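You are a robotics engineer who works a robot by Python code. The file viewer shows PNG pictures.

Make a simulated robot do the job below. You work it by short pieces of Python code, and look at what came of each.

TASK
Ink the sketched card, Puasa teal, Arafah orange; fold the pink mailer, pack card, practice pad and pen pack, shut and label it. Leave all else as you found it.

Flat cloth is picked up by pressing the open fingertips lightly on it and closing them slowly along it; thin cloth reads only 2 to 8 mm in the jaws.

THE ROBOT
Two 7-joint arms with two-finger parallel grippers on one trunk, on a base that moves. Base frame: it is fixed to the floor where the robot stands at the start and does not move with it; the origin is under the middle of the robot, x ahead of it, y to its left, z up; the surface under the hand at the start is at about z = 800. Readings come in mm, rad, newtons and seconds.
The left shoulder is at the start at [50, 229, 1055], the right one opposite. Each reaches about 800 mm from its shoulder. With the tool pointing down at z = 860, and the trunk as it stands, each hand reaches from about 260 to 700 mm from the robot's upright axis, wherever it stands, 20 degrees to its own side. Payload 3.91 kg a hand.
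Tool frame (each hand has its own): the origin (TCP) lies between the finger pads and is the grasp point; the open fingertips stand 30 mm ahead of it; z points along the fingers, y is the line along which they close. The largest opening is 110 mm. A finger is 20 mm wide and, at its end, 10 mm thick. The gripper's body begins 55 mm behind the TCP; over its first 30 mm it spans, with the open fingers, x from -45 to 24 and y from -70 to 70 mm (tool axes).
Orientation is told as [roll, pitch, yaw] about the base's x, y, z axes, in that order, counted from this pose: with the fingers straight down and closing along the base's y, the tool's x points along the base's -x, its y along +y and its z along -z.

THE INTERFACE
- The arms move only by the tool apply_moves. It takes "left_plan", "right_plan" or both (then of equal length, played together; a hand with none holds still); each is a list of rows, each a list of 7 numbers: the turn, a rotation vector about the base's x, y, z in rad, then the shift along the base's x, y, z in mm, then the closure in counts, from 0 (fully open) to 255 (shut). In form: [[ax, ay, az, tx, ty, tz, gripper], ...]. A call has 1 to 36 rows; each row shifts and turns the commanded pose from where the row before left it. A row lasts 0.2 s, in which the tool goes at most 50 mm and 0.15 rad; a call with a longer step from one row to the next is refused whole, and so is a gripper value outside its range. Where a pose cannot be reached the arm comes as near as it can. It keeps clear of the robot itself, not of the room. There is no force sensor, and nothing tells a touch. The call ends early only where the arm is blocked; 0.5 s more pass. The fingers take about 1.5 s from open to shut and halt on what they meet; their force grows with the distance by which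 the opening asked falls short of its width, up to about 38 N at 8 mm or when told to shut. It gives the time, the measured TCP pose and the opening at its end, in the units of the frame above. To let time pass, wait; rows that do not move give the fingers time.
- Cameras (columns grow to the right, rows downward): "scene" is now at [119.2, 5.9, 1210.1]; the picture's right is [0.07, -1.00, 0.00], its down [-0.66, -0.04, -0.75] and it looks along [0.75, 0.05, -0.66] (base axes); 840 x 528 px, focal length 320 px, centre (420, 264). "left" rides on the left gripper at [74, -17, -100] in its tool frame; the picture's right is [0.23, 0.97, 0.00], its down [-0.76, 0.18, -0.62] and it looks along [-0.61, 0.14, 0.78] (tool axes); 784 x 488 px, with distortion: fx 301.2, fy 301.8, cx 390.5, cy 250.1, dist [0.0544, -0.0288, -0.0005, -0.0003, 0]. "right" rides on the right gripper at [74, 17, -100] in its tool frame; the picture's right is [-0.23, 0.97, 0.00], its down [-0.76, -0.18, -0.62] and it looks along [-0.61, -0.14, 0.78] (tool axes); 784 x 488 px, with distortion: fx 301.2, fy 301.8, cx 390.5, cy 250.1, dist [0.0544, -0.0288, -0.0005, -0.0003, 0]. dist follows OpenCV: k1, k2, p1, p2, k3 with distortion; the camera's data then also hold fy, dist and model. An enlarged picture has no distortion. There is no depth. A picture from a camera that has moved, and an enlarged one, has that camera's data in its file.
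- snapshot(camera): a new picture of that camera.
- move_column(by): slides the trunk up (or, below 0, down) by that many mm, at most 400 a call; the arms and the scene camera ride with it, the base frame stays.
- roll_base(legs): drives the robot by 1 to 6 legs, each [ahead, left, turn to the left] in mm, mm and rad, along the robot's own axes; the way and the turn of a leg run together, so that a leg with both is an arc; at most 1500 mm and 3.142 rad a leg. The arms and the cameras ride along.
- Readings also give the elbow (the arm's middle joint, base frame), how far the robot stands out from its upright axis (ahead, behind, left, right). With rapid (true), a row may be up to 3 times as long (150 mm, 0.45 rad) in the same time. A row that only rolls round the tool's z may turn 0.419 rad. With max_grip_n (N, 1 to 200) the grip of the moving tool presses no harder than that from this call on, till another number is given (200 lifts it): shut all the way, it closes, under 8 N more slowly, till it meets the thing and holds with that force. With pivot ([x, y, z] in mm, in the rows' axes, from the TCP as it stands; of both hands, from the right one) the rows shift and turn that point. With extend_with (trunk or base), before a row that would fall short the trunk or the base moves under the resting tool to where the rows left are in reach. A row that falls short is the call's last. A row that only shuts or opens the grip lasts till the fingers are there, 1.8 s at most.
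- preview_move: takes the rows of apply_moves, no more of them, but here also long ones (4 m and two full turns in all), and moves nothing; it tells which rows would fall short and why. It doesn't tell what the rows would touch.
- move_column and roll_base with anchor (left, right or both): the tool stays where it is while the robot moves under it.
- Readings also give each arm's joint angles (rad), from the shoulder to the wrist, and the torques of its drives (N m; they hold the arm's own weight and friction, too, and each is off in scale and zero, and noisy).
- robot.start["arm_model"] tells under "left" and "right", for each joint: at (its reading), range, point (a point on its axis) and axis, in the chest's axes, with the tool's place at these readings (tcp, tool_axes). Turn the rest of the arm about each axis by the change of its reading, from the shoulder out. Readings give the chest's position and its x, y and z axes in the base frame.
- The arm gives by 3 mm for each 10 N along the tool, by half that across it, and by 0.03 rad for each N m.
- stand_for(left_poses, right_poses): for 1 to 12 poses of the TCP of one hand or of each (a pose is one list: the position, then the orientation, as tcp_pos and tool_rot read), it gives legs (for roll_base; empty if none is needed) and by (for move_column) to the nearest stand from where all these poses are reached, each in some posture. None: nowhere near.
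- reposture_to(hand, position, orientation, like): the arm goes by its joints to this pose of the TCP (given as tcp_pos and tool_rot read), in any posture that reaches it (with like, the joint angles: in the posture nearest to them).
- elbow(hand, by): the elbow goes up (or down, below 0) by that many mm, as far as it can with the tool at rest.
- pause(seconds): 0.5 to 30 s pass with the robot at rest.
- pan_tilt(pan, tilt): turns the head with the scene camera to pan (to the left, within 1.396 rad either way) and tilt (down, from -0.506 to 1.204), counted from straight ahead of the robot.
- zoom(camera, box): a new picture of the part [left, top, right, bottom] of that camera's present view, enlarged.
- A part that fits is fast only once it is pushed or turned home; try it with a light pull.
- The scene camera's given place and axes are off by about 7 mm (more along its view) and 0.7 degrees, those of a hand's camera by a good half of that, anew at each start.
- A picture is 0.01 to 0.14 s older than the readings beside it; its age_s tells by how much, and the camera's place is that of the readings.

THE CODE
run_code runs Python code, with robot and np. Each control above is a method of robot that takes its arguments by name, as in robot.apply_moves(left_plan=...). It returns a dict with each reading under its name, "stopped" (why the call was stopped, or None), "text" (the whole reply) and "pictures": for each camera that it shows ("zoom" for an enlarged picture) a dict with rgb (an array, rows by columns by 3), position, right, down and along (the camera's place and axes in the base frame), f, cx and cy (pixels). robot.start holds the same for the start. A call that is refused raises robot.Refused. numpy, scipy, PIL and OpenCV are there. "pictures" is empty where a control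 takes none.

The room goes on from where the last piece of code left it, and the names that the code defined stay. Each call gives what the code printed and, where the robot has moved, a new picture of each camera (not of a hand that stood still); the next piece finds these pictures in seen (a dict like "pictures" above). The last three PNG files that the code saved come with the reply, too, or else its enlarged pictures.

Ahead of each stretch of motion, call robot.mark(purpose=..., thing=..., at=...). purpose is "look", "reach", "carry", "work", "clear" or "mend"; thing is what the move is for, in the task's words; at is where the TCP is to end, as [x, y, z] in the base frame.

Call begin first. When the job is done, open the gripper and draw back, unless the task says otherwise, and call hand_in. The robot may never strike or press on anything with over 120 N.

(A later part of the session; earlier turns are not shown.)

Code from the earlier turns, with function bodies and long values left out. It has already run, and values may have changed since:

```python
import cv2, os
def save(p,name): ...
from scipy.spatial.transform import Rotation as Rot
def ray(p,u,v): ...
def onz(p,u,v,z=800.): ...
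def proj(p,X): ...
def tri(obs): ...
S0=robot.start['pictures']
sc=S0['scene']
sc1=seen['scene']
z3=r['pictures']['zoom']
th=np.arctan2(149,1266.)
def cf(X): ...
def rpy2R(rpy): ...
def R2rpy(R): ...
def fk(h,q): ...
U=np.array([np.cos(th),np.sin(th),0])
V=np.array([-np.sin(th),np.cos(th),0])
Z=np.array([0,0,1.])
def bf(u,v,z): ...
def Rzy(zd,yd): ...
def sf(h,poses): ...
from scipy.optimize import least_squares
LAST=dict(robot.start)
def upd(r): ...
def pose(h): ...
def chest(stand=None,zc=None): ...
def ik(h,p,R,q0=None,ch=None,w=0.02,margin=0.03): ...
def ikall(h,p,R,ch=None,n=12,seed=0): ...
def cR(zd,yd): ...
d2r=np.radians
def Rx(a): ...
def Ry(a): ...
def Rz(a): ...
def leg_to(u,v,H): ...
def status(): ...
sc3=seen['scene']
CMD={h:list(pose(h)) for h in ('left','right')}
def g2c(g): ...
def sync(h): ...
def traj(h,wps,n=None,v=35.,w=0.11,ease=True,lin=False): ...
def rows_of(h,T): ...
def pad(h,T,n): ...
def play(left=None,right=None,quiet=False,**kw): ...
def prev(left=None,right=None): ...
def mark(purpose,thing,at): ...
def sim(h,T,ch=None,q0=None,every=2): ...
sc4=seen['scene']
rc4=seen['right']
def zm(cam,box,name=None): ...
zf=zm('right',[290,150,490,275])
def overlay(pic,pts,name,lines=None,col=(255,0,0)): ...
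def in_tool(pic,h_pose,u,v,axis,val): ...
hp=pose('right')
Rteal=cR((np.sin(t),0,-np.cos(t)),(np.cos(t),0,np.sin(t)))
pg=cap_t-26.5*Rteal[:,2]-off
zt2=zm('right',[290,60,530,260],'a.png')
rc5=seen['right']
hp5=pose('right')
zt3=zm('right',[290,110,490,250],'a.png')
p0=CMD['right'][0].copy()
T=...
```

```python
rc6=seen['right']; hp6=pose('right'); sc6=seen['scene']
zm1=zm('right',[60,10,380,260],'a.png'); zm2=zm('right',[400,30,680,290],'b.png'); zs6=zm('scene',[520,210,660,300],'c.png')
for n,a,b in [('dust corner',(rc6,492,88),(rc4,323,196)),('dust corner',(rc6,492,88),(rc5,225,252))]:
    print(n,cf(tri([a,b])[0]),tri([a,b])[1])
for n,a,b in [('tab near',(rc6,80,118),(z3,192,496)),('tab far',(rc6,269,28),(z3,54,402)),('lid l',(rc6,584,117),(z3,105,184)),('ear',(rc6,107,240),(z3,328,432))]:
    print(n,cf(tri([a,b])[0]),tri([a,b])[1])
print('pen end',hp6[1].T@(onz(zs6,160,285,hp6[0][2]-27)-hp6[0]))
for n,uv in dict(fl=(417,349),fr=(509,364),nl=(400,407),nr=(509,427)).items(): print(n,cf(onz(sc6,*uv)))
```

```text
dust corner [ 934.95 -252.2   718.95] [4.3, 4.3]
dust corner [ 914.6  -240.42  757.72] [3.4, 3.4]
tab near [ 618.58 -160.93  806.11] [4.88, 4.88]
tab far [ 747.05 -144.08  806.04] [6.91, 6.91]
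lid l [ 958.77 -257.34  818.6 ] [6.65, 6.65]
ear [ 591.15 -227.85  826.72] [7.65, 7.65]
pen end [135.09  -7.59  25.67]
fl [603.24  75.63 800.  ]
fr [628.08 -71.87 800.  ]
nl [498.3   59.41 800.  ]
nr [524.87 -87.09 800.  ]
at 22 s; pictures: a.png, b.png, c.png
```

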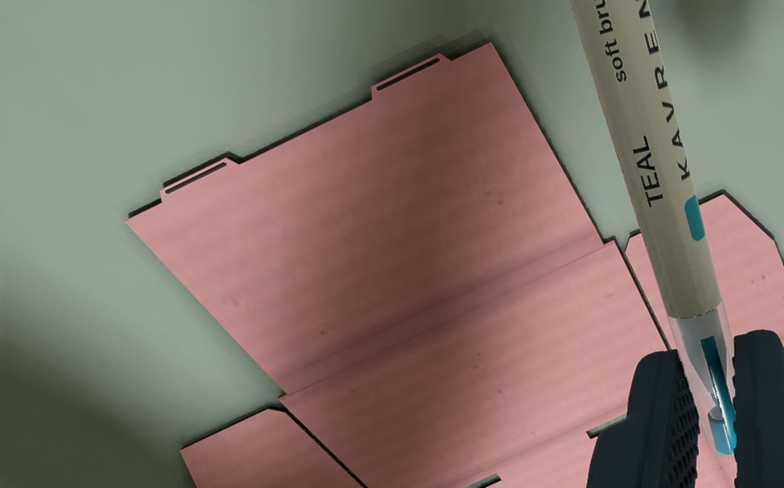

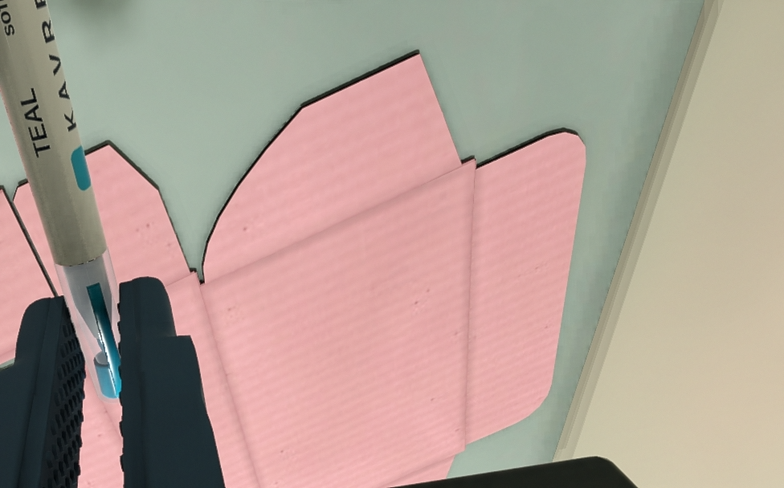

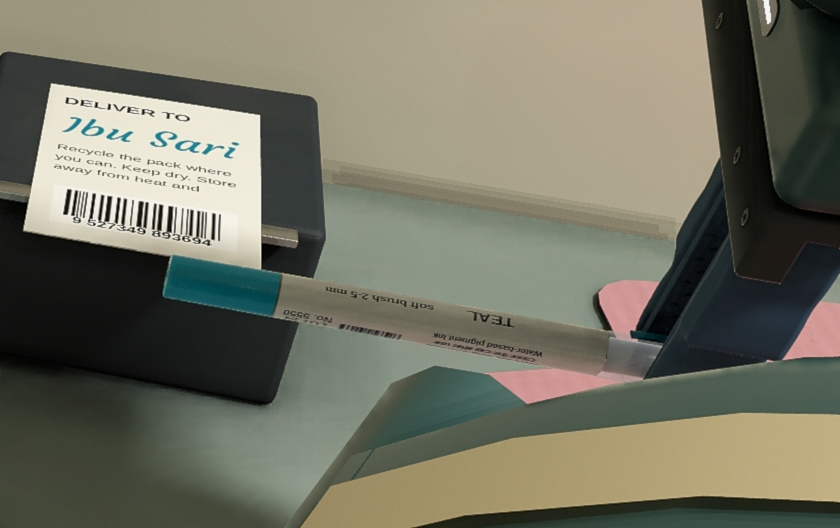

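```python
standW=(135,-110,10); chW=chest(standW,1055)
def rf(a,l,z,ch=chW): return np.array([ch[0][0],ch[0][1],0])+ch[1]@np.array([a,l,0])+Z*z
def rR(zd,yd,ch=chW): return Rzy(ch[1]@np.array(zd,float),ch[1]@np.array(yd,float))
al=d2r(40)
Rh_r=rR((0,np.cos(al),-np.sin(al)),(1,0,0)); print('right x',chW[1].T@Rh_r[:,0])
capH=rf(430,-60,900); Ph_r=capH-27.4*Rh_r[:,2]
e=Rh_r[:,0]
Rh_l=Rzy(-e,Rh_r[:,2]); print('left x',chW[1].T@Rh_l[:,0])
Ph_l=capH+97*e
q_r=np.array([1.65,1.0,-1.3,1.3,-1.6,1.6,-1.0])
q,e1,e2,pts=ik('right',Ph_r,Rh_r,q_r,chW); print('right handover',q,e1,e2,cf(pts[3]))
for d in (0,55):
    q2,e1,e2,pts=ik('left',Ph_l+d*e,Rh_l,None,chW); print('left handover',q2,e1,e2,cf(pts[3]))
Rw=rR((0,0,-1),(0,1,0))
for uv in [(603,75),(628,-72),(498,59),(525,-87)]:
    q3,e1,e2,pts=ik('left',bf(*uv,904),Rw,q2,chW); print('write',q3,e1,e2,cf(pts[3]))
b=d2r(50)
for s in (1,-1):
  Rhold=rR((0,np.sin(b),-np.cos(b)),(0,s*np.cos(b),s*np.sin(b)))
  for uv in [(533,-80),(617,-66)]:
    p=bf(*uv,800)-Rhold@np.array([0,-16*s,30])
    q4,e1,e2,pts=ik('right',p,Rhold,q,chW); print('hold',s,chW[1].T@Rhold[:,0],q4,e1,e2,cf(pts[3]),cf(pts[5]))
```

```text
right x [0.   0.64 0.77]
left x [-1. -0.  0.]
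right handover [ 1.25  0.91 -1.22  1.93 -1.2   1.02 -0.71] 0.00014962233521683584 1.1182802018884988e-06 [ 458.9  -521.43  996.13]
left handover [ 1.16  0.44 -0.84  1.85  1.56 -1.51  1.26] 4.4093131314692545e-05 6.055689091051793e-07 [387.74 288.96 953.92]
left handover [ 1.23  0.51 -0.76  1.84  1.67 -1.59  1.25] 4.305899517076911e-05 5.468287951357374e-07 [383.05 307.12 976.51]
write [ 1.36  0.43 -1.16  1.56  1.37 -1.89  1.06] 0.00010213596989525295 6.702770612595554e-07 [ 406.16  283.6  1003.51]
write [ 1.45  0.01 -1.25  1.22  1.34 -1.83  1.16] 0.00024353456380187113 1.281376559871077e-06 [ 451.35  160.81 1022.99]
write [ 1.29  0.55 -1.12  2.01  1.47 -1.94  1.39] 0.0008992131396689619 5.007774516454876e-06 [380.58 314.57 987.5 ]
write [ 1.38  0.1  -1.25  1.68  1.41 -1.89  1.53] 8.594637746518164e-05 7.917656141469821e-07 [ 444.08  187.95 1002.9 ]
hold 1 [-1. -0.  0.] [ 1.03  0.86 -1.26  2.   -1.43  0.87 -2.25] 0.00025208986932391287 2.6615999177998524e-06 [ 447.68 -514.44  948.78] [ 560.48 -235.83  953.68]
hold 1 [-1. -0.  0.] [ 1.07  0.7  -1.19  1.64 -1.31  1.01 -2.45] 0.003987369162477497 1.6334247728617066e-05 [ 475.1  -469.87  940.99] [ 644.48 -221.83  953.68]
hold -1 [1. 0. 0.] [ 1.2   0.89 -1.47  2.   -1.34  0.75  0.86] 0.00035064712643048044 3.759049416398668e-06 [ 458.19 -517.18  981.3 ] [ 560.48 -235.85  953.66]
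hold -1 [1. 0. 0.] [ 1.29  0.73 -1.51  1.64 -1.1   0.84  0.61] 0.0005915116791416556 1.2366549515916279e-06 [ 488.39 -476.25  989.58] [ 644.48 -221.85  953.66]
at 22 s; pictures: none, as the robot has not moved
```

```python
def resync_after_base(before):
    # carry the commanded poses along with the measured change
    for h in ('left','right'):
        p0,R0_=before[h]; p1,R1=pose(h); D=R1@R0_.T
        CMD[h]=[p1+D@(CMD[h][0]-p0),D@CMD[h][1]]
def drive(u,v,H,**kw):
    b={h:pose(h) for h in ('left','right')}
    r=upd(robot.roll_base(legs=[leg_to(u,v,H)],**kw)); resync_after_base(b)
    if r['stopped']: print('STOPPED',r['text'])
    return r
def column(by,**kw):
    b={h:pose(h) for h in ('left','right')}
    r=upd(robot.move_column(by=by,**kw)); resync_after_base(b)
    if r['stopped']: print('STOPPED',r['text'])
    return r
mark('carry','teal pen',pose('right')[0])
drive(*standW,anchor='right')
column(50)
upd(robot.pan_tilt(pan=0.0,tilt=0.8)); status()
```

```text
t 33.6 stop None stand [ 137.08 -109.98] 10.5 chest z 1105.6
left uvz [ 551.5   103.65 1004.3 ] z [ 0.  0. -1.] y [-0.18  0.98  0.  ] gap 110.0 q [ 1.4   0.56 -1.06  1.78  1.5  -2.01  1.17] elb [ 385.08  318.57 1069.1 ]
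right uvz [ 771.03 -224.66  995.6 ] z [ 0.23  0.   -0.97] y [0.97 0.   0.23] gap 11.8 q [ 1.6   0.59 -1.38  1.27 -1.78  1.63 -0.75] elb [ 517.07 -432.7  1118.2 ]
at 34 s; pictures: scene, right, left
```

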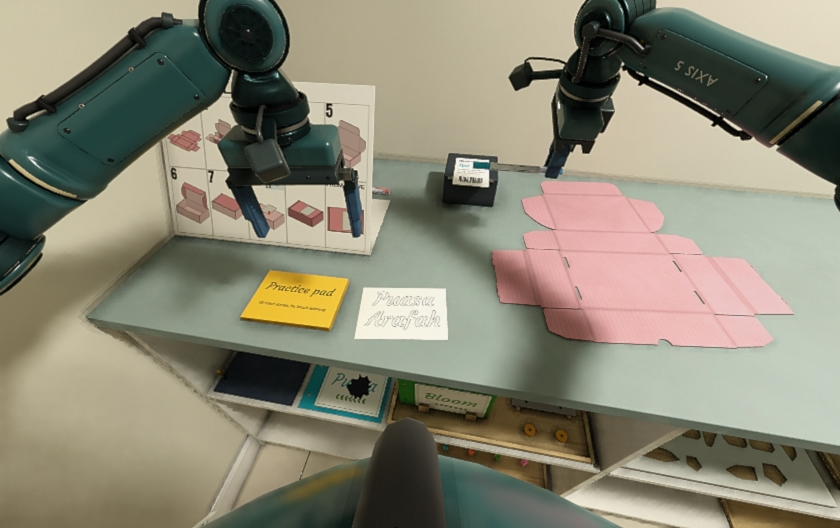

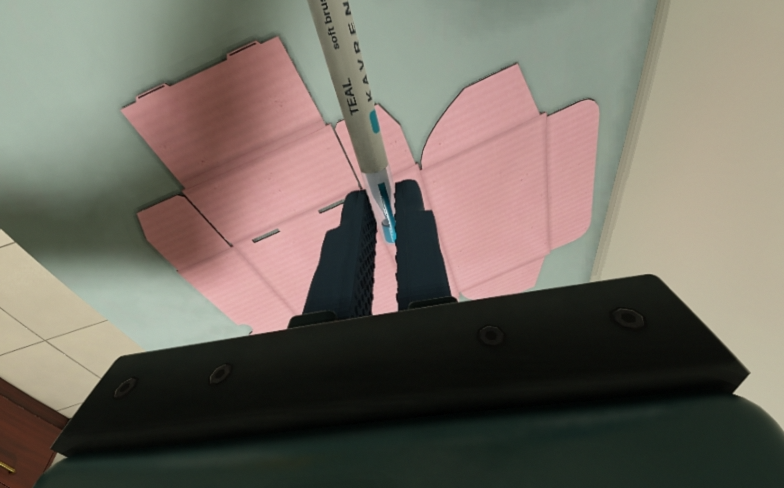

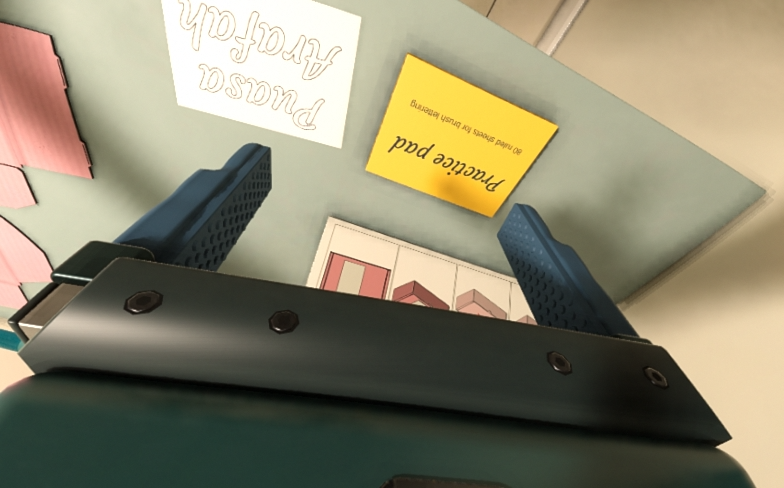

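```python
sc7=seen['scene']; lc7=seen['left']; rc7=seen['right']; hp7={h:pose(h) for h in ('left','right')}
zc_s=zm('scene',[332,270,472,358],'a.png')
zc_l=zm('left',[150,0,380,155],'b.png')
zm_s=zm('scene',[480,165,810,365],'c.png')
zmA=zm('scene',[480,220,640,350]); zmB=zm('scene',[640,225,800,355]); zmC=zm('scene',[510,165,700,265]); zmD=zm('scene',[420,130,560,220])
```

```text
at 34 s; pictures: a.png, b.png, c.png
```

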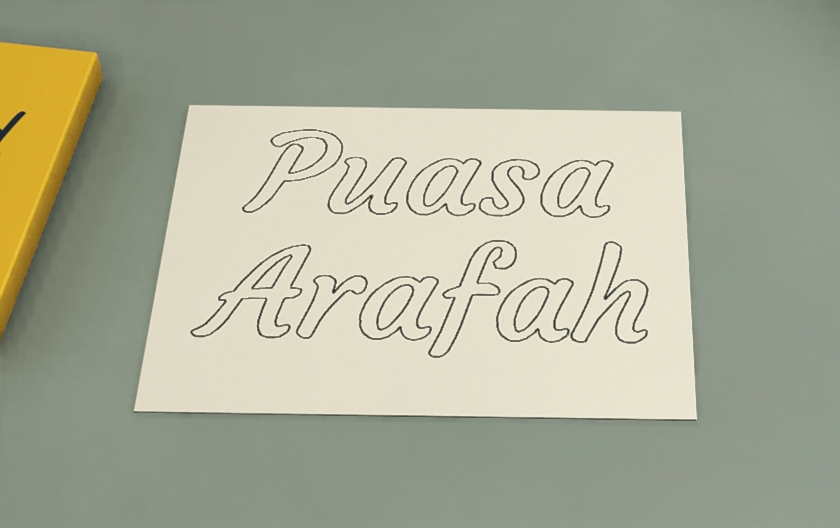

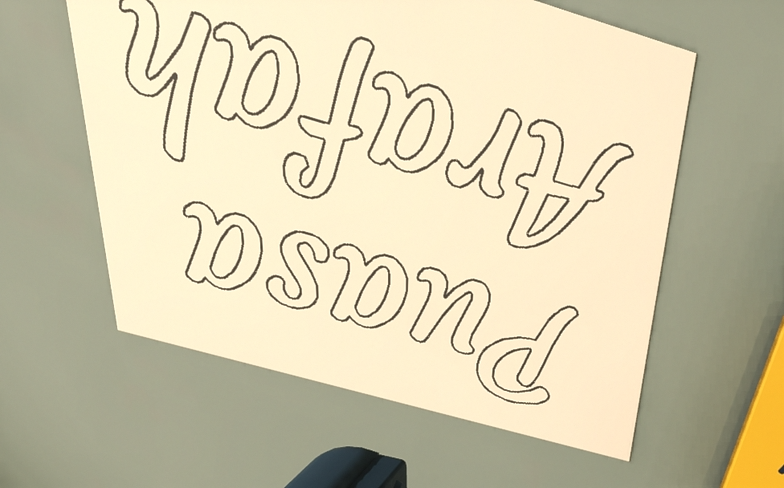

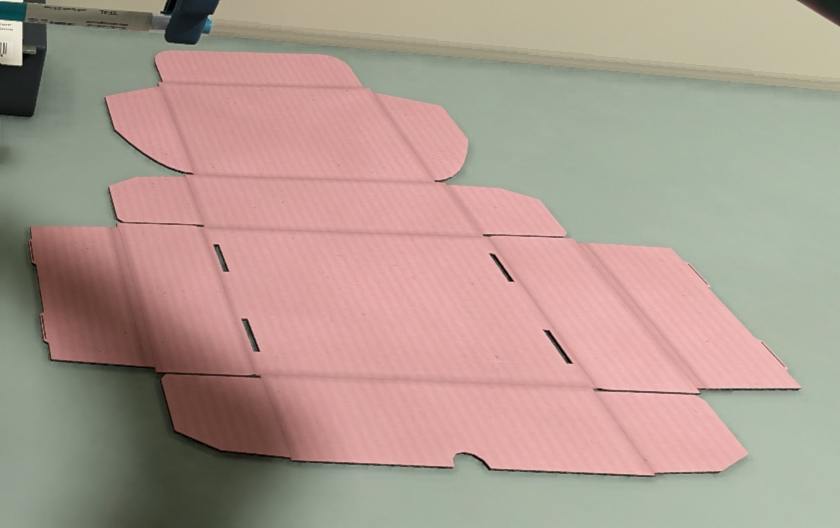

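```python
from scipy import ndimage as ndi
def gray(pic): return cv2.cvtColor(pic['rgb'],cv2.COLOR_RGB2GRAY).astype(np.float32)
def edge_line(g,a,b,t0=0.08,t1=0.92,w=5,n=60):
    a=np.array(a,float);b=np.array(b,float);d=(b-a)/np.linalg.norm(b-a);nn=np.array([-d[1],d[0]]);pts=[]
    s=np.arange(-w,w+.01,.25)
    for t in np.linspace(t0,t1,n):
        c=a+(b-a)*t; xy=c+s[:,None]*nn
        if xy.min()<1 or xy[:,0].max()>g.shape[1]-2 or xy[:,1].max()>g.shape[0]-2: continue
        v=ndi.map_coordinates(g,[xy[:,1],xy[:,0]],order=1); gr=np.abs(np.gradient(ndi.gaussian_filter1d(v,2)))
        k=gr.argmax(); lo=max(k-6,0);hi=min(k+7,len(s)); wt=np.maximum(gr[lo:hi]-0.5*gr[k],0)
        pts.append(c+nn*(s[lo:hi]@wt/wt.sum()))
    pts=np.array(pts,np.float32); vx,vy,x0,y0=cv2.fitLine(pts,cv2.DIST_HUBER,0,.01,.01).ravel()
    return np.array([-vy,vx,vy*x0-vx*y0])
def quad(pic,c,**kw):
    g=gray(pic); L=[edge_line(g,c[i],c[(i+1)%4],**kw) for i in range(4)]
    out=[]
    for i in range(4):
        x=np.cross(L[i-1],L[i]); out.append(x[:2]/x[2])
    return np.array(out)
cs=quad(zc_s,[(189,105),(681,112),(697,419),(134,411)]); print(cs)
W3=np.array([onz(zc_s,*c,800.3) for c in cs]); print([cf(w) for w in W3]); print([np.linalg.norm(W3[i]-W3[i-1]) for i in range(4)])
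cl=quad(zc_l,[(629,461),(118,330),(44,-160),(696,53)]); print(cl)
W3l=np.array([onz(zc_l,*c,800.3) for c in cl]); print([cf(w) for w in W3l]); print([np.linalg.norm(W3l[i]-W3l[i-1]) for i in range(4)])
CW,CH_=148.,105.; K=10
cardc=np.array([[0,0],[CW,0],[CW,CH_],[0,CH_]],np.float32)
def rect(pic,H,K=10):  # H: card mm -> pixel
    S=np.array([[1/K,0,0],[0,1/K,0],[0,0,1]])
    return cv2.warpPerspective(pic['rgb'],H@S,(int(CW*K),int(CH_*K)),flags=cv2.INTER_CUBIC|cv2.WARP_INVERSE_MAP)
Hs=cv2.getPerspectiveTransform(cardc,cs.astype(np.float32)); Hl=cv2.getPerspectiveTransform(cardc,cl.astype(np.float32))
ts=rect(zc_s,Hs); tl_=rect(zc_l,Hl)
mix=np.stack([ts[...,1],tl_[...,1],tl_[...,1]],2); save(mix,'a.png')
```

```text
[[188.7  104.55]
 [680.51 111.08]
 [696.46 419.07]
 [133.35 410.8 ]]
[array([607.06,  82.35, 800.3 ]), array([631.35, -66.71, 800.3 ]), array([525.83, -84.12, 800.3 ]), array([501.43,  64.98, 800.3 ])]
[np.float64(107.03967826201692), np.float64(151.02210306682454), np.float64(106.9518436704357), np.float64(151.08095804807306)]
[[ 628.61  461.08]
 [ 117.17  329.56]
 [  40.51 -160.47]
 [ 695.97   52.61]]
[array([603.37,  73.41, 800.3 ]), array([625.49, -73.83, 800.3 ]), array([521.37, -90.03, 800.3 ]), array([498.73,  57.51, 800.3 ])]
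[np.float64(105.84521282072296), np.float64(148.89602841387466), np.float64(105.37139562082159), np.float64(149.26983596142267)]
at 34 s; pictures: a.png
```

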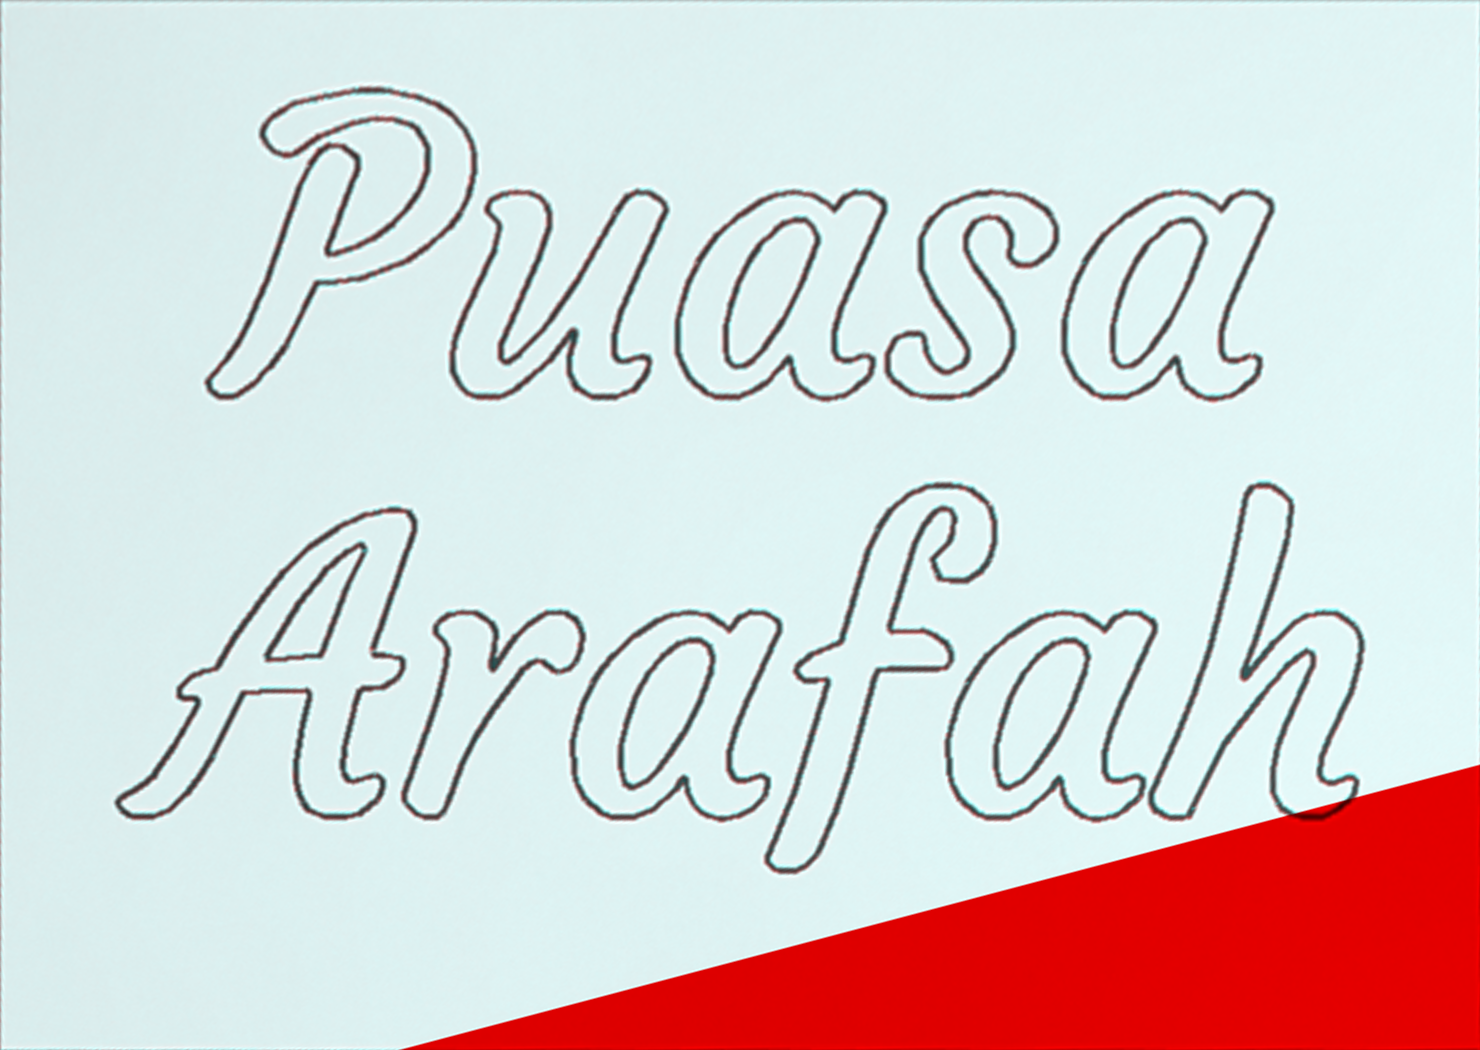

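```python
chW=chest(); 
def rf(a,l,z,ch=None):
    ch=ch or chest(); return np.array([ch[0][0],ch[0][1],0])+ch[1]@np.array([a,l,0])+Z*z
def rR(zd,yd,ch=None):
    ch=ch or chest(); return Rzy(ch[1]@np.array(zd,float),ch[1]@np.array(yd,float))
Rh_r=rR((0,np.cos(al),-np.sin(al)),(1,0,0)); capH=rf(430,-70,895); Ph_r=capH-27.4*Rh_r[:,2]
e=Rh_r[:,0]; Rh_l=Rzy(-e,Rh_r[:,2]); Ph_l=capH+97*e
TR=traj('right',[(Ph_r,Rh_r,None)],n=12)
TL=traj('left',[(Ph_l+85*e,Rh_l,30)],n=9); TL=pad('left',TL,12)
for (p,R,g),(q,S,gl) in zip(TR,TL):
    end=p+R@np.array([135,0,27.4]); print((S.T@(end-q)).round(),round(110*(1-gl/255)),end=' | ')
prev(left=TL,right=TR)
```

```text
[-176. -215.   44.] 105 | [-159. -185.   60.] 95 | [-142. -156.   72.] 85 | [-126. -126.   79.] 75 | [-109.  -98.   82.] 65 | [-93. -71.  81.] 55 | [-76. -46.  76.] 45 | [-60. -23.  69.] 35 | [-44. -10.  61.] 30 | [-26.  -6.  55.] 30 | [-9. -2. 49.] 30 | [-0.  0. 47.] 30 | every row is in reach
at 34 s; pictures: scene
```

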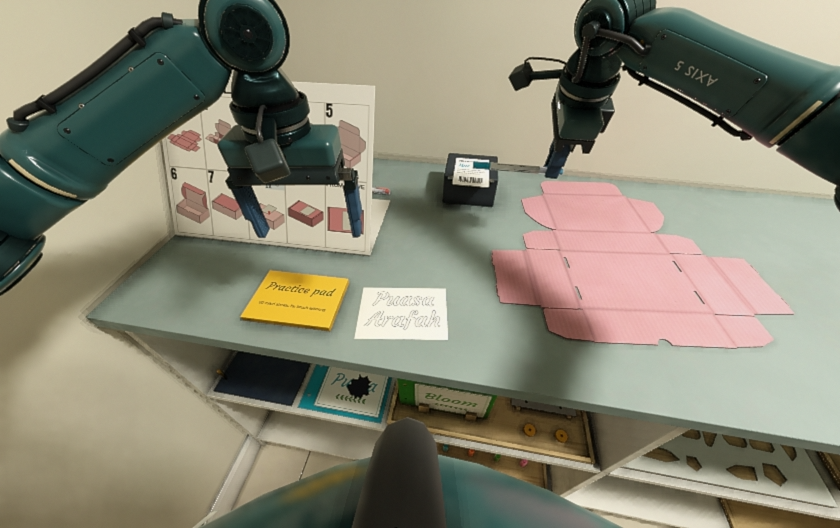

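```python
mark('reach','teal pen barrel',Ph_l+85*e); r=play(left=TL,right=TR)
zh_s=zm('scene',[350,170,570,320],'a.png'); zh_l=zm('left',[280,100,500,260],'b.png')
```

```text
left uvz [ 547.74   17.8  1036.4 ] err [-2.79  2.08  1.98] rot err(deg) [ 0.23  0.04 -0.17] gap 30.0 q [ 1.28  0.65 -0.94  1.89  1.75 -1.42  1.19] elb [ 359.  344. 1042.]
right uvz [ 577.76 -120.66  912.2 ] err [ 2.15 -0.7  -0.41] rot err(deg) [-0.23  0.07 -0.22] gap 11.8 q [ 1.03  0.89 -1.11  1.9  -1.29  1.03 -0.79] elb [ 446. -518. 1003.]
at 36 s; pictures: scene, right, left, a.png, b.png
```

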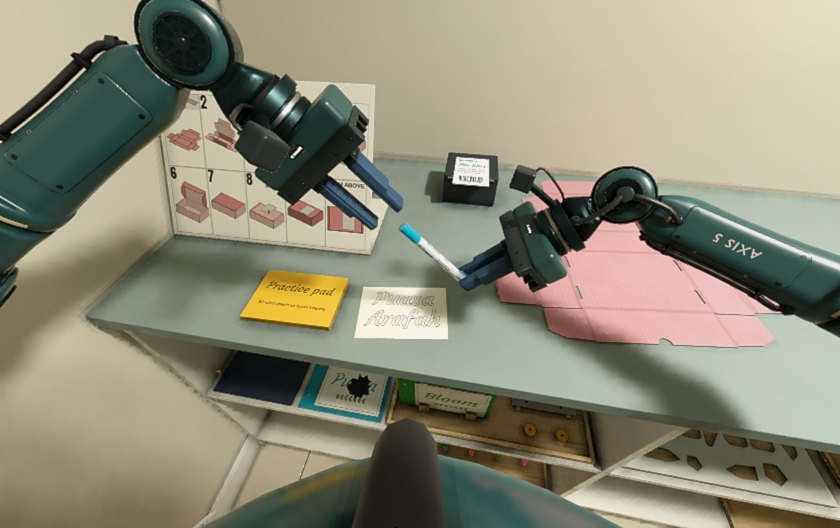

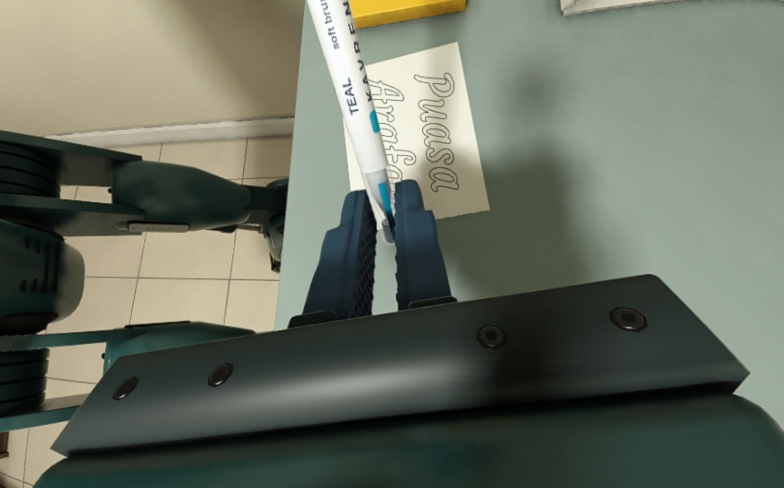

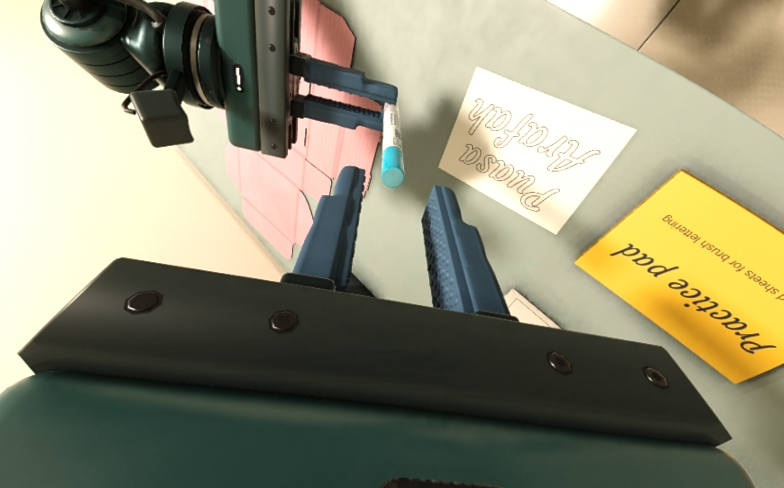

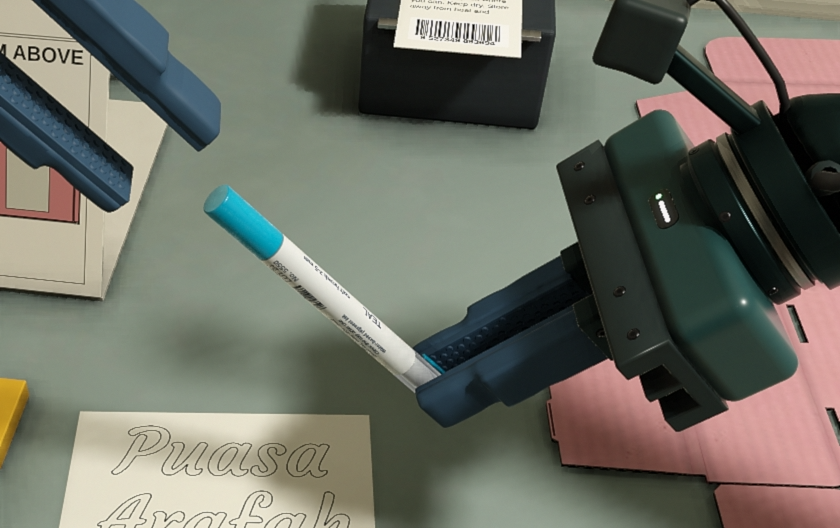

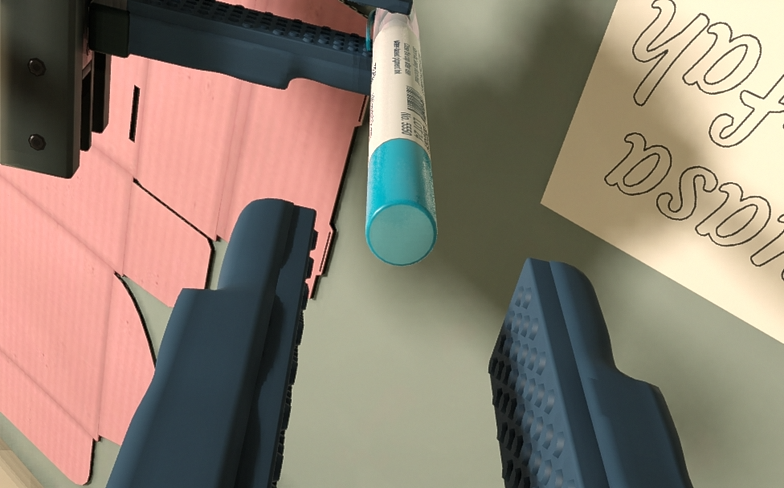

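```python
lc8=seen['left']; rc8=seen['right']; sc8=seen['scene']; hp8={h:pose(h) for h in ('left','right')}; g8={h:LAST[h+'_finger_gap'] for h in ('left','right')}
zc_l2=zm('left',[425,55,650,245]); zc_r2=zm('right',[330,30,510,235]); zc_s2=zm('scene',[332,270,472,358])
def undist(pic):
    if pic.get('dist') is None: return pic
    Km=np.array([[pic['f'],0,pic['cx']],[0,pic['fy'],pic['cy']],[0,0,1.]])
    p=dict(pic); p['rgb']=cv2.undistort(pic['rgb'],Km,np.array(pic['dist'],float)); p['dist']=None; return p
def dark(im,K=10):
    g=im.max(2).astype(np.float32)
    cl=cv2.morphologyEx(g,cv2.MORPH_CLOSE,cv2.getStructuringElement(cv2.MORPH_ELLIPSE,(int(2.1*K)|1,)*2))
    return (cl-g)/np.maximum(cl,30)
TEMPL=dark(ts); TEMPL[:20]=0;TEMPL[-20:]=0;TEMPL[:,:20]=0;TEMPL[:,-20:]=0
def card3(xy,cp):  # cp: x,y of the far-left corner, yaw of the card's x axis
    xy=np.atleast_2d(xy); ex=np.array([np.cos(cp[2]),np.sin(cp[2]),0]); ey=np.array([np.sin(cp[2]),-np.cos(cp[2]),0])
    return np.array([cp[0],cp[1],800.3])+xy[:,:1]*ex+xy[:,1:]*ey
d=W3l[1]-W3l[0]; CP=np.array([W3l[0][0],W3l[0][1],np.arctan2(d[1],d[0])])
def hpts(H,xy): 
    x=np.c_[xy,np.ones(len(xy))]@H.T; return x[:,:2]/x[:,2:]
def matches(pic,H0,rad=7.,win=9,thr=0.55,iters=3):
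    H=H0.copy()
    for it in range(iters):
        im=rect(pic,H); D=cv2.GaussianBlur(dark(im),(0,0),3); Tm=cv2.GaussianBlur(TEMPL,(0,0),3)
        R_=int((rad if it==0 else 1.5)*10); w=win*10; Dp=cv2.copyMakeBorder(D,R_+w,R_+w,R_+w,R_+w,cv2.BORDER_CONSTANT,value=0); Tp=cv2.copyMakeBorder(Tm,w,w,w,w,cv2.BORDER_CONSTANT,value=0)
        A=[];B=[]
        for y in (180,260,340,600,680,760):
            for x in range(200,1360,80):
                t=Tp[y:y+2*w,x:x+2*w]
                if t.mean()<0.012: continue
                s=cv2.matchTemplate(Dp[y:y+2*w+2*R_,x:x+2*w+2*R_],t,cv2.TM_CCOEFF_NORMED); _,m,_,(i,j)=cv2.minMaxLoc(s)
                if m<thr or i in(0,2*R_) or j in(0,2*R_): continue
                di=0.5*(s[j,i-1]-s[j,i+1])/(s[j,i-1]-2*m+s[j,i+1]); dj=0.5*(s[j-1,i]-s[j+1,i])/(s[j-1,i]-2*m+s[j+1,i])
                A.append((x/10,y/10));B.append(((x+i+di-R_)/10,(y+j+dj-R_)/10))
        A=np.array(A);B=np.array(B)
        if len(A)<5: return None
        if it==0: M,inl=cv2.estimateAffinePartial2D(A,B,ransacReprojThreshold=0.8); Hn=H@np.vstack([M,[0,0,1]])
        else: M,inl=cv2.estimateAffine2D(A,B,ransacReprojThreshold=0.4); Hn=H@np.vstack([M,[0,0,1]])
        k=inl.ravel()>0; px=hpts(H,B[k]); A=A[k]; H=Hn
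    return A,px,H
def H_of(pic,cp): return cv2.getPerspectiveTransform(cardc,proj(pic,card3(cardc,cp)).astype(np.float32))
OBS=[]
for cam,n,pic in [('scene','S0',sc),('scene','sc1',sc1),('scene','sc3',sc3),('scene','sc4',sc4),('scene','zc',zc_s),('left','S0',S0['left']),('left','zc',zc_l),('left','zc2',zc_l2),('right','S0',S0['right']),('right','zc2',zc_r2)]:
    pic=undist(pic); m=matches(pic,H_of(pic,CP),rad=13)
    if m is None: print(cam,n,'none'); continue
    A,px,H=m; X=np.array([onz(pic,*u,800.3) for u in px]); print(cam,n,len(A),'shift',cf((X-card3(A,CP)).mean(0)),(X-card3(A,CP)).std(0))
    OBS.append((cam,n,pic,A,px))
```

```text
scene S0 46 shift [8.48 9.05 0.  ] [0.68 0.71 0.  ]
scene sc1 none
scene sc3 83 shift [2.   3.21 0.  ] [0.73 0.68 0.  ]
scene sc4 81 shift [2.02 3.09 0.  ] [0.68 0.65 0.  ]
scene zc 90 shift [4.11 6.73 0.  ] [0.7 0.7 0. ]
left S0 72 shift [0.87 0.82 0.  ] [0.17 0.15 0.  ]
left zc 90 shift [-0.16 -0.74  0.  ] [0.15 0.26 0.  ]
left zc2 90 shift [0.43 1.36 0.  ] [0.14 0.16 0.  ]
right S0 89 shift [7.66 2.79 0.  ] [0.56 0.58 0.  ]
right zc2 73 shift [6.32 1.5  0.  ] [0.78 0.79 0.  ]
at 36 s; pictures: 190_zoom.png, 191_zoom.png, 192_zoom.png
```

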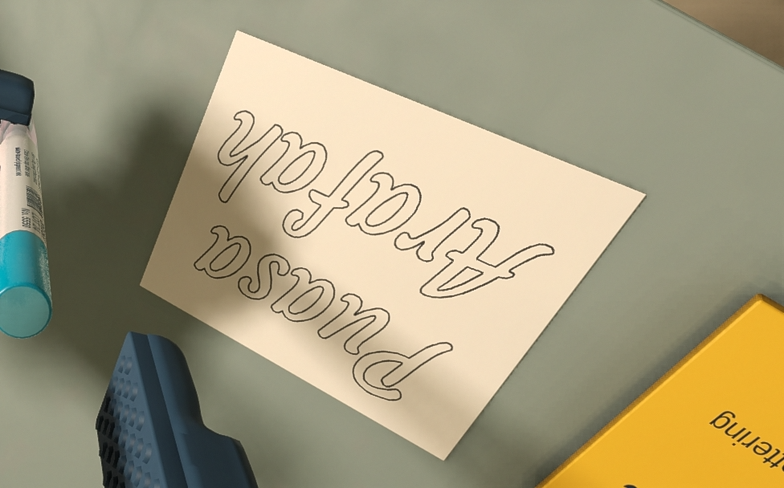

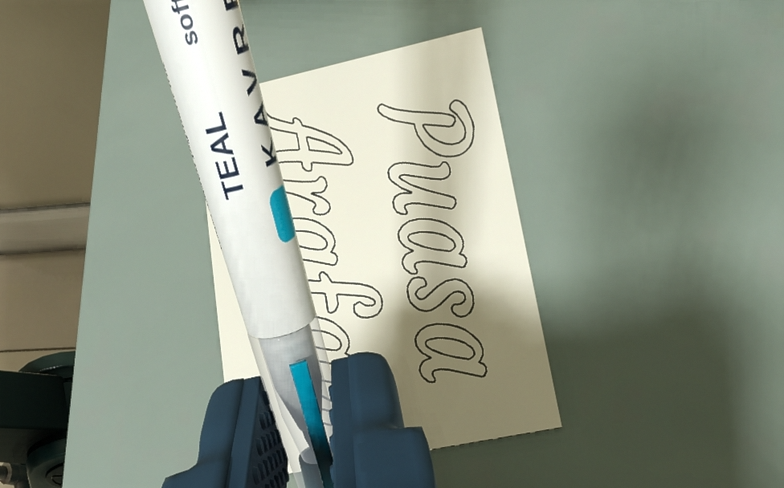

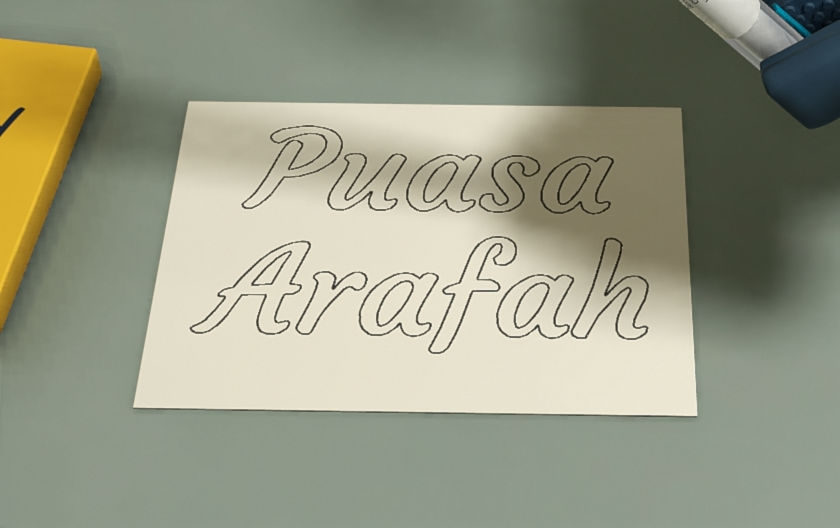

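```python
CAL={c:np.zeros(6) for c in ('scene','left','right')}
def corr(pic,cam,cal=None,extra=None):
    x=np.array(CAL[cam] if cal is None else cal); 
    if extra is not None: x=x+extra
    Rc=np.stack([pic['right'],pic['down'],pic['along']],1); Rc=Rot.from_matrix(Rc).as_matrix()
    p=dict(pic); p['position']=np.array(pic['position'])+Rc@x[:3]; Rn=Rc@Rot.from_rotvec(x[3:]).as_matrix()
    p['right'],p['down'],p['along']=Rn.T; return p
OBS=[o for o in OBS]
pic=zc_s2; m=matches(pic,H_of(pic,CP),rad=13); OBS.append(('scene','zc2',pic,m[0],m[1]))
cams=['scene','left','right']
# finger midpoints: (cam, pic, tool pose, pixel a, pixel b)
FING=[('right',zf,hp,(207,172),(507,104)),('right',zt2,hp5,(246,321),(395,288)),('left',zh_l,hp8['left'],(316,210),(528,258))]
def ba_res(x):
    cal={c:x[6*i:6*i+6] for i,c in enumerate(cams)}; cp=x[18:21]; r=[]
    for k,(cam,n,pic,A,px) in enumerate(OBS):
        ex=x[21+6*k:27+6*k]; p=corr(pic,cam,cal[cam],ex)
        sig=0.5 if pic['f']>400 else 0.4
        r.append(((proj(p,card3(A,cp))-px)/sig).ravel()*np.sqrt(12/len(A)))
        r.append(ex/np.r_[[0.4]*3,[d2r(0.08)]*3])
    for c in cams:
        s=(5,0.5) if c=='scene' else (3,0.3); r.append(cal[c]/np.r_[[s[0]]*3,[d2r(s[1])]*3])
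    for cam,pic,tp,a,b in FING:
        p=corr(pic,cam,cal[cam]); r.append([(in_tool(p,tp,*a,2,30)[1]+in_tool(p,tp,*b,2,30)[1])/2/0.3])
    return np.concatenate(r)
x0=np.r_[np.zeros(18),CP,np.zeros(6*len(OBS))]
s=least_squares(ba_res,x0,x_scale='jac'); x=s.x
cov=np.linalg.inv(s.jac.T@s.jac); sd=np.sqrt(np.diag(cov))
for i,c in enumerate(cams): CAL[c]=x[6*i:6*i+6]; print(c,CAL[c][:3],np.degrees(CAL[c][3:]),'sd',sd[6*i:6*i+3],np.degrees(sd[6*i+3:6*i+6]))
CP=x[18:21]; print('card',cf(card3([0,0],CP)[0]),np.degrees(CP[2]-th),sd[18:20],'cost',s.cost)
for k,o in enumerate(OBS): print(o[:2],x[21+6*k:24+6*k],np.degrees(x[24+6*k:27+6*k]))
for cam,pic,tp,a,b in FING:
    p=corr(pic,cam); print(cam,in_tool(p,tp,*a,2,30),in_tool(p,tp,*b,2,30))
```

```text
scene [ 3.36  1.58 11.81] [0.09 0.46 0.25] sd [1.35 1.26 0.57] [0.13 0.14 0.1 ]
left [-2.61  1.75  5.39] [-0.36  0.   -0.39] sd [0.46 0.78 0.57] [0.13 0.12 0.11]
right [ 1.16 -0.49  6.66] [ 0.15  0.03 -0.  ] sd [0.44 0.87 0.74] [0.17 0.12 0.12]
card [609.98  73.09 800.3 ] -81.10552723510092 [0.55 0.44] cost 19.715005380052748
('scene', 'S0') [0.17 0.04 0.  ] [-0.01  0.07 -0.  ]
('scene', 'sc3') [-0.02  0.05 -0.  ] [-0.02 -0.    0.01]
('scene', 'sc4') [-0.03  0.04 -0.  ] [-0.01 -0.01  0.  ]
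('scene', 'zc') [-0.05 -0.07  0.04] [ 0.02 -0.02 -0.  ]
('left', 'S0') [0.04 0.13 0.07] [-0.02  0.02 -0.02]
('left', 'zc') [ 0.03 -0.02  0.01] [ 0.01 -0.01  0.03]
('left', 'zc2') [-0.03 -0.05  0.02] [-0.01  0.01 -0.04]
('right', 'S0') [ 0.04 -0.17 -0.08] [ 0.05  0.   -0.01]
('right', 'zc2') [0.07 0.13 0.19] [-0.04  0.01  0.01]
('scene', 'zc2') [-0.05 -0.05  0.03] [ 0.02 -0.02 -0.  ]
right [ 10.51 -17.12  30.  ] [10.93 18.41 30.  ]
right [  8.35 -14.63  30.  ] [ 8.63 13.44 30.  ]
left [  8.7  -15.79  30.  ] [ 8.64 15.89 30.  ]
at 36 s; pictures: none, as the robot has not moved
```

```python
def camR(pic): return Rot.from_matrix(np.stack([pic['right'],pic['down'],pic['along']],1)).as_matrix()
MOUNT={}
for h in ('left','right'):
    p=np.array(robot.start[h+'_tcp_pos']);R=rpy2R(robot.start[h+'_tool_rot']); pic=S0[h]
    MOUNT[h]=(R.T@(pic['position']-p),R.T@camR(pic)); print(h,MOUNT[h][0],MOUNT[h][1].T.round(3))
def tool_of(pic,h):
    R=camR(pic)@MOUNT[h][1].T; return pic['position']-R@MOUNT[h][0],R
for n,pic,h,tp in [('zf',zf,'right',hp),('zt2',zt2,'right',hp5),('rc5',rc5,'right',hp5),('zh_l',zh_l,'left',hp8['left']),('lc8',lc8,'left',hp8['left']),('zc_r2',zc_r2,'right',hp8['right']),('lc7',lc7,'left',hp7['left']),('rc7',rc7,'right',hp7['right'])]:
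    p,R=tool_of(pic,h); print(n,cf(p-tp[0]),np.degrees(Rot.from_matrix(R@tp[1].T).as_rotvec()))
r=robot.snapshot(camera='left'); print(r.keys()); print(r['text'])
```

```text
left [ 72.71 -16.13 -97.95] [[ 0.23  0.97  0.  ]
 [-0.76  0.18 -0.62]
 [-0.61  0.14  0.78]]
right [  73.4    17.3  -100.56] [[-0.23  0.97  0.  ]
 [-0.76 -0.18 -0.62]
 [-0.61 -0.14  0.78]]
zf [ 1.58  0.32 -0.45] [ 0.12 -0.06 -0.06]
zt2 [ 0.33 -1.43  0.09] [0.09 0.01 0.1 ]
rc5 [ 0.33 -1.43  0.09] [0.09 0.01 0.1 ]
zh_l [ 1.47  0.56 -0.05] [-0.1   0.13 -0.1 ]
lc8 [ 1.47  0.56 -0.05] [-0.1   0.13 -0.1 ]
zc_r2 [-0.18 -0.55  1.08] [-0.05  0.08 -0.04]
lc7 [-0.92  0.35  0.4 ] [0.03 0.21 0.2 ]
rc7 [-0.15 -0.54 -0.43] [-0.09 -0.08  0.13]
dict_keys(['stopped', 'text', 'taken', 'pictures'])
taken
at 36 s; pictures: none, as the robot has not moved
```

```python
np.set_printoptions(precision=2,suppress=True,linewidth=160)
def nominal(h):
    sg=1 if h=='right' else -1
    Rm=np.array([[-0.23*sg,0.97,0],[-0.76,-0.18*sg,-0.62],[-0.61,-0.14*sg,0.78]]).T
    return np.array([74,17.*sg,-100]),Rot.from_matrix(Rm).as_matrix()
print(robot.start['text'][:200]); print(S0['right']['position'],repr(S0['right']['right'].tolist()),S0['right']['along'].tolist())
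MOUNT0=dict(MOUNT)
for h in MOUNT: MOUNT[h]=(nominal(h)[0],MOUNT0[h][1])
t=d2r(16); R16=cR((np.sin(t),0,-np.cos(t)),(np.cos(t),0,np.sin(t)))
c2=pg-20*Rteal[:,2]; c3=c2+19*Rteal[:,2]+1.2*Rteal[:,1]-V*1.5
for n,pic,c,Rc,tp in [('zf',zf,bf(965,-195,925),R16,hp),('zt2',zt2,c2,Rteal,hp5),('zt3',zt3,c3,Rteal,(bf(1027.88,-214.42,834.2),Rteal)),('rc6',rc6,bf(770,-230,945),Rteal,hp6)]:
    p,R=tool_of(pic,'right'); print(n,'cam-cmd',cf(p-c),np.degrees(cf(Rot.from_matrix(R@Rc.T).as_rotvec())),'read-cmd',cf(tp[0]-c),np.degrees(cf(Rot.from_matrix(tp[1]@Rc.T).as_rotvec())))
for h in ('left','right'):
    c,C=chest(); C=np.array(LAST['chest axes']).T; a,B,_,_=fk(h,LAST[h+'_joint angles']); p,R=pose(h); pc,Rc=tool_of(seen[h] if h=='right' else lc8,h)
    print(h,'fk-cmd',cf(c+C@a-CMD[h][0]),'read-cmd',cf(p-CMD[h][0]),'cam-cmd',cf(pc-CMD[h][0]))
print(LAST['chest axes'],LAST['chest position'])
```

```text
clock: 0.0
left_tcp_pos: [444.2, 135.3, 954.3]
left_tool_rot: [0.0, 0.002, 0.001]
left_finger_gap: 110.0
left_joint angles: [1.395, 0.555, -1.058, 1.777, 1.501, -2.011, 1.168]
left_joint torques: [14.
[ 418.  -177.1 1130.5] [0.2263, 0.974, 0.0007] [0.6082, -0.1407, -0.7813]
zf cam-cmd [ 3.71 -0.65  0.26] [ 0.28 -0.17 -0.08] read-cmd [ 1.99 -0.37  0.1 ] [ 0.17 -0.1  -0.02]
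zt2 cam-cmd [ 1.09 -0.25  0.88] [ 0.32 -0.13 -0.21] read-cmd [0.6  1.78 0.18] [ 0.23 -0.14 -0.31]
zt3 cam-cmd [2.27 0.54 0.23] [ 0.27 -0.09 -0.3 ] read-cmd [0.83 0.68 0.18] [0. 0. 0.]
rc6 cam-cmd [ 1.57 -0.19 -0.19] [-0.1   0.18 -0.42] read-cmd [0.81 0.93 0.8 ] [-0.11  0.15 -0.25]
left fk-cmd [-2.18  1.83  2.  ] read-cmd [-2.79  2.08  1.98] cam-cmd [ 0.06  2.23 -0.21]
right fk-cmd [ 0.04 -0.43  0.34] read-cmd [ 2.15 -0.7  -0.41] cam-cmd [ 2.41 -2.    0.57]
[[0.9562, 0.2927, 0.0], [-0.2927, 0.9562, 0.0], [0.0, 0.0, 1.0]] [147.7, -91.7, 1104.3]
at 36 s; pictures: none, as the robot has not moved
```

```python
def tpic(pic,h):
    """picture expressed in the tool frame, with calibration"""
    p=dict(pic); t,Rm=MOUNT[h]; p['position']=t.astype(float); p['right'],p['down'],p['along']=Rm.T
    return corr(p,h)
def onax(pic,u,v,ax,val):
    o,d=ray(pic,u,v); return o+d*(val-o[ax])/d[ax]
tl=tpic(zh_l,'left')
print('fingers',onax(tl,316,210,2,30),onax(tl,528,258,2,30))
for z in (43,47,51): print('end',onax(tl,401,233,2,z),'dia',np.linalg.norm(onax(tl,365,230,2,z)-onax(tl,437,236,2,z)))
print('mouth',onax(tl,396,12,2,47+114), 'band',onax(tl,400,160,2,47+25))
s8=corr(zh_s,'scene'); l8=corr(zh_l,'left'); pl,Rl=pose('left')
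for n,a,b in [('end',(216,199),(401,233)),('fingerR',(200,151),(316,210)),('fingerL',(131,167),(528,258))]:
    X,er=tri([(s8,*a),(l8,*b)]); print(n,Rl.T@(X-pl),er)
pr,Rr=pose('right')
for x in (135,21,0): print(x,Rl.T@(pr+Rr@np.array([x,0,27.4])-pl))
L=[[pr+Rr@np.array([x,0,27.4]) for x in (-18,135)],[pl+Rl@np.array([0,0,z]) for z in (0,200)]]
for s_ in (1,-1): L.append([pl+Rl@np.array(a) for a in [(10,s_*15,0),(10,s_*15,30),(-10,s_*15,30),(-10,s_*15,0)]])
for s_ in (1,-1): L.append([pr+Rr@np.array(a) for a in [(10,s_*6,0),(10,s_*6,30),(-10,s_*6,30),(-10,s_*6,0)]])
overlay(s8,[],'a.png',L);
```

```text
fingers [ 10.6  -16.85  30.  ] [10.51 15.3  30.  ]
end [ 3.96 -2.6  43.  ] dia 11.691308585353552
end [ 2.11 -2.15 47.  ] dia 12.02561644709689
end [ 0.25 -1.7  51.  ] dia 12.35992430884023
mouth [  8.37  -4.88 161.  ] band [ 4.64 -2.93 72.  ]
end [-3.82 -0.19 56.09] [0.1, 0.1]
fingerR [  8.05 -15.9   31.2 ] [0.16, 0.16]
fingerL [ 9.97  9.76 21.7 ] [4.63, 4.63]
135 [-5.03 -0.95 51.26]
21 [ -4.8   -1.84 165.25]
0 [ -4.76  -2.   186.25]
at 36 s; pictures: a.png
```

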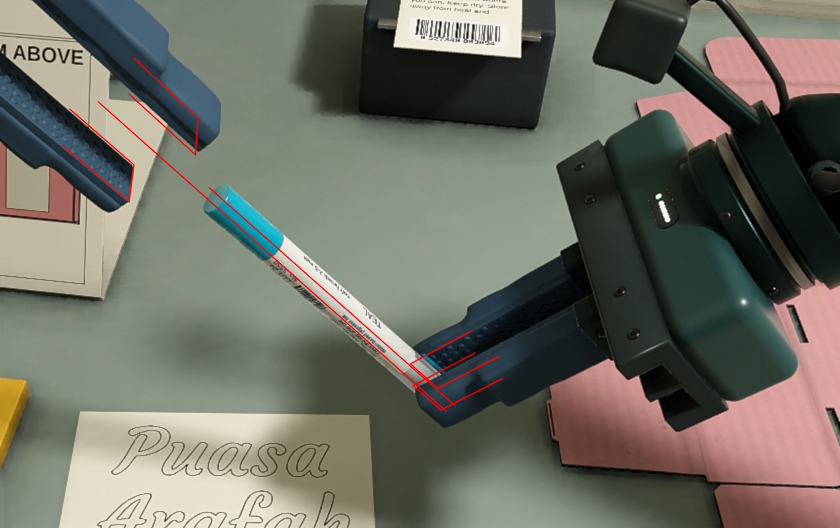

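```python
Pl=CMD['left'][0]+Rh_l@np.array([-4.2,-0.8,92])
T=traj('left',[(CMD['left'][0]+Rh_l@np.array([-4.2,-0.8,25]),Rh_l,26),(Pl,Rh_l,20)],v=25)
mark('reach','teal pen barrel',Pl); r=play(left=T)
zh_s2=zm('scene',[380,190,540,310],'a.png'); zh_l2=zm('left',[290,90,490,300],'b.png')
```

```text
left uvz [563.93 -40.49 964.5 ] err [-1.58  1.77  0.04] rot err(deg) [ 0.15  0.2  -0.29] gap 19.9 q [ 1.18  0.52 -1.07  1.84  1.56 -1.29  1.21] elb [ 378.  308. 1006.]
at 38 s; pictures: scene, left, a.png, b.png
```

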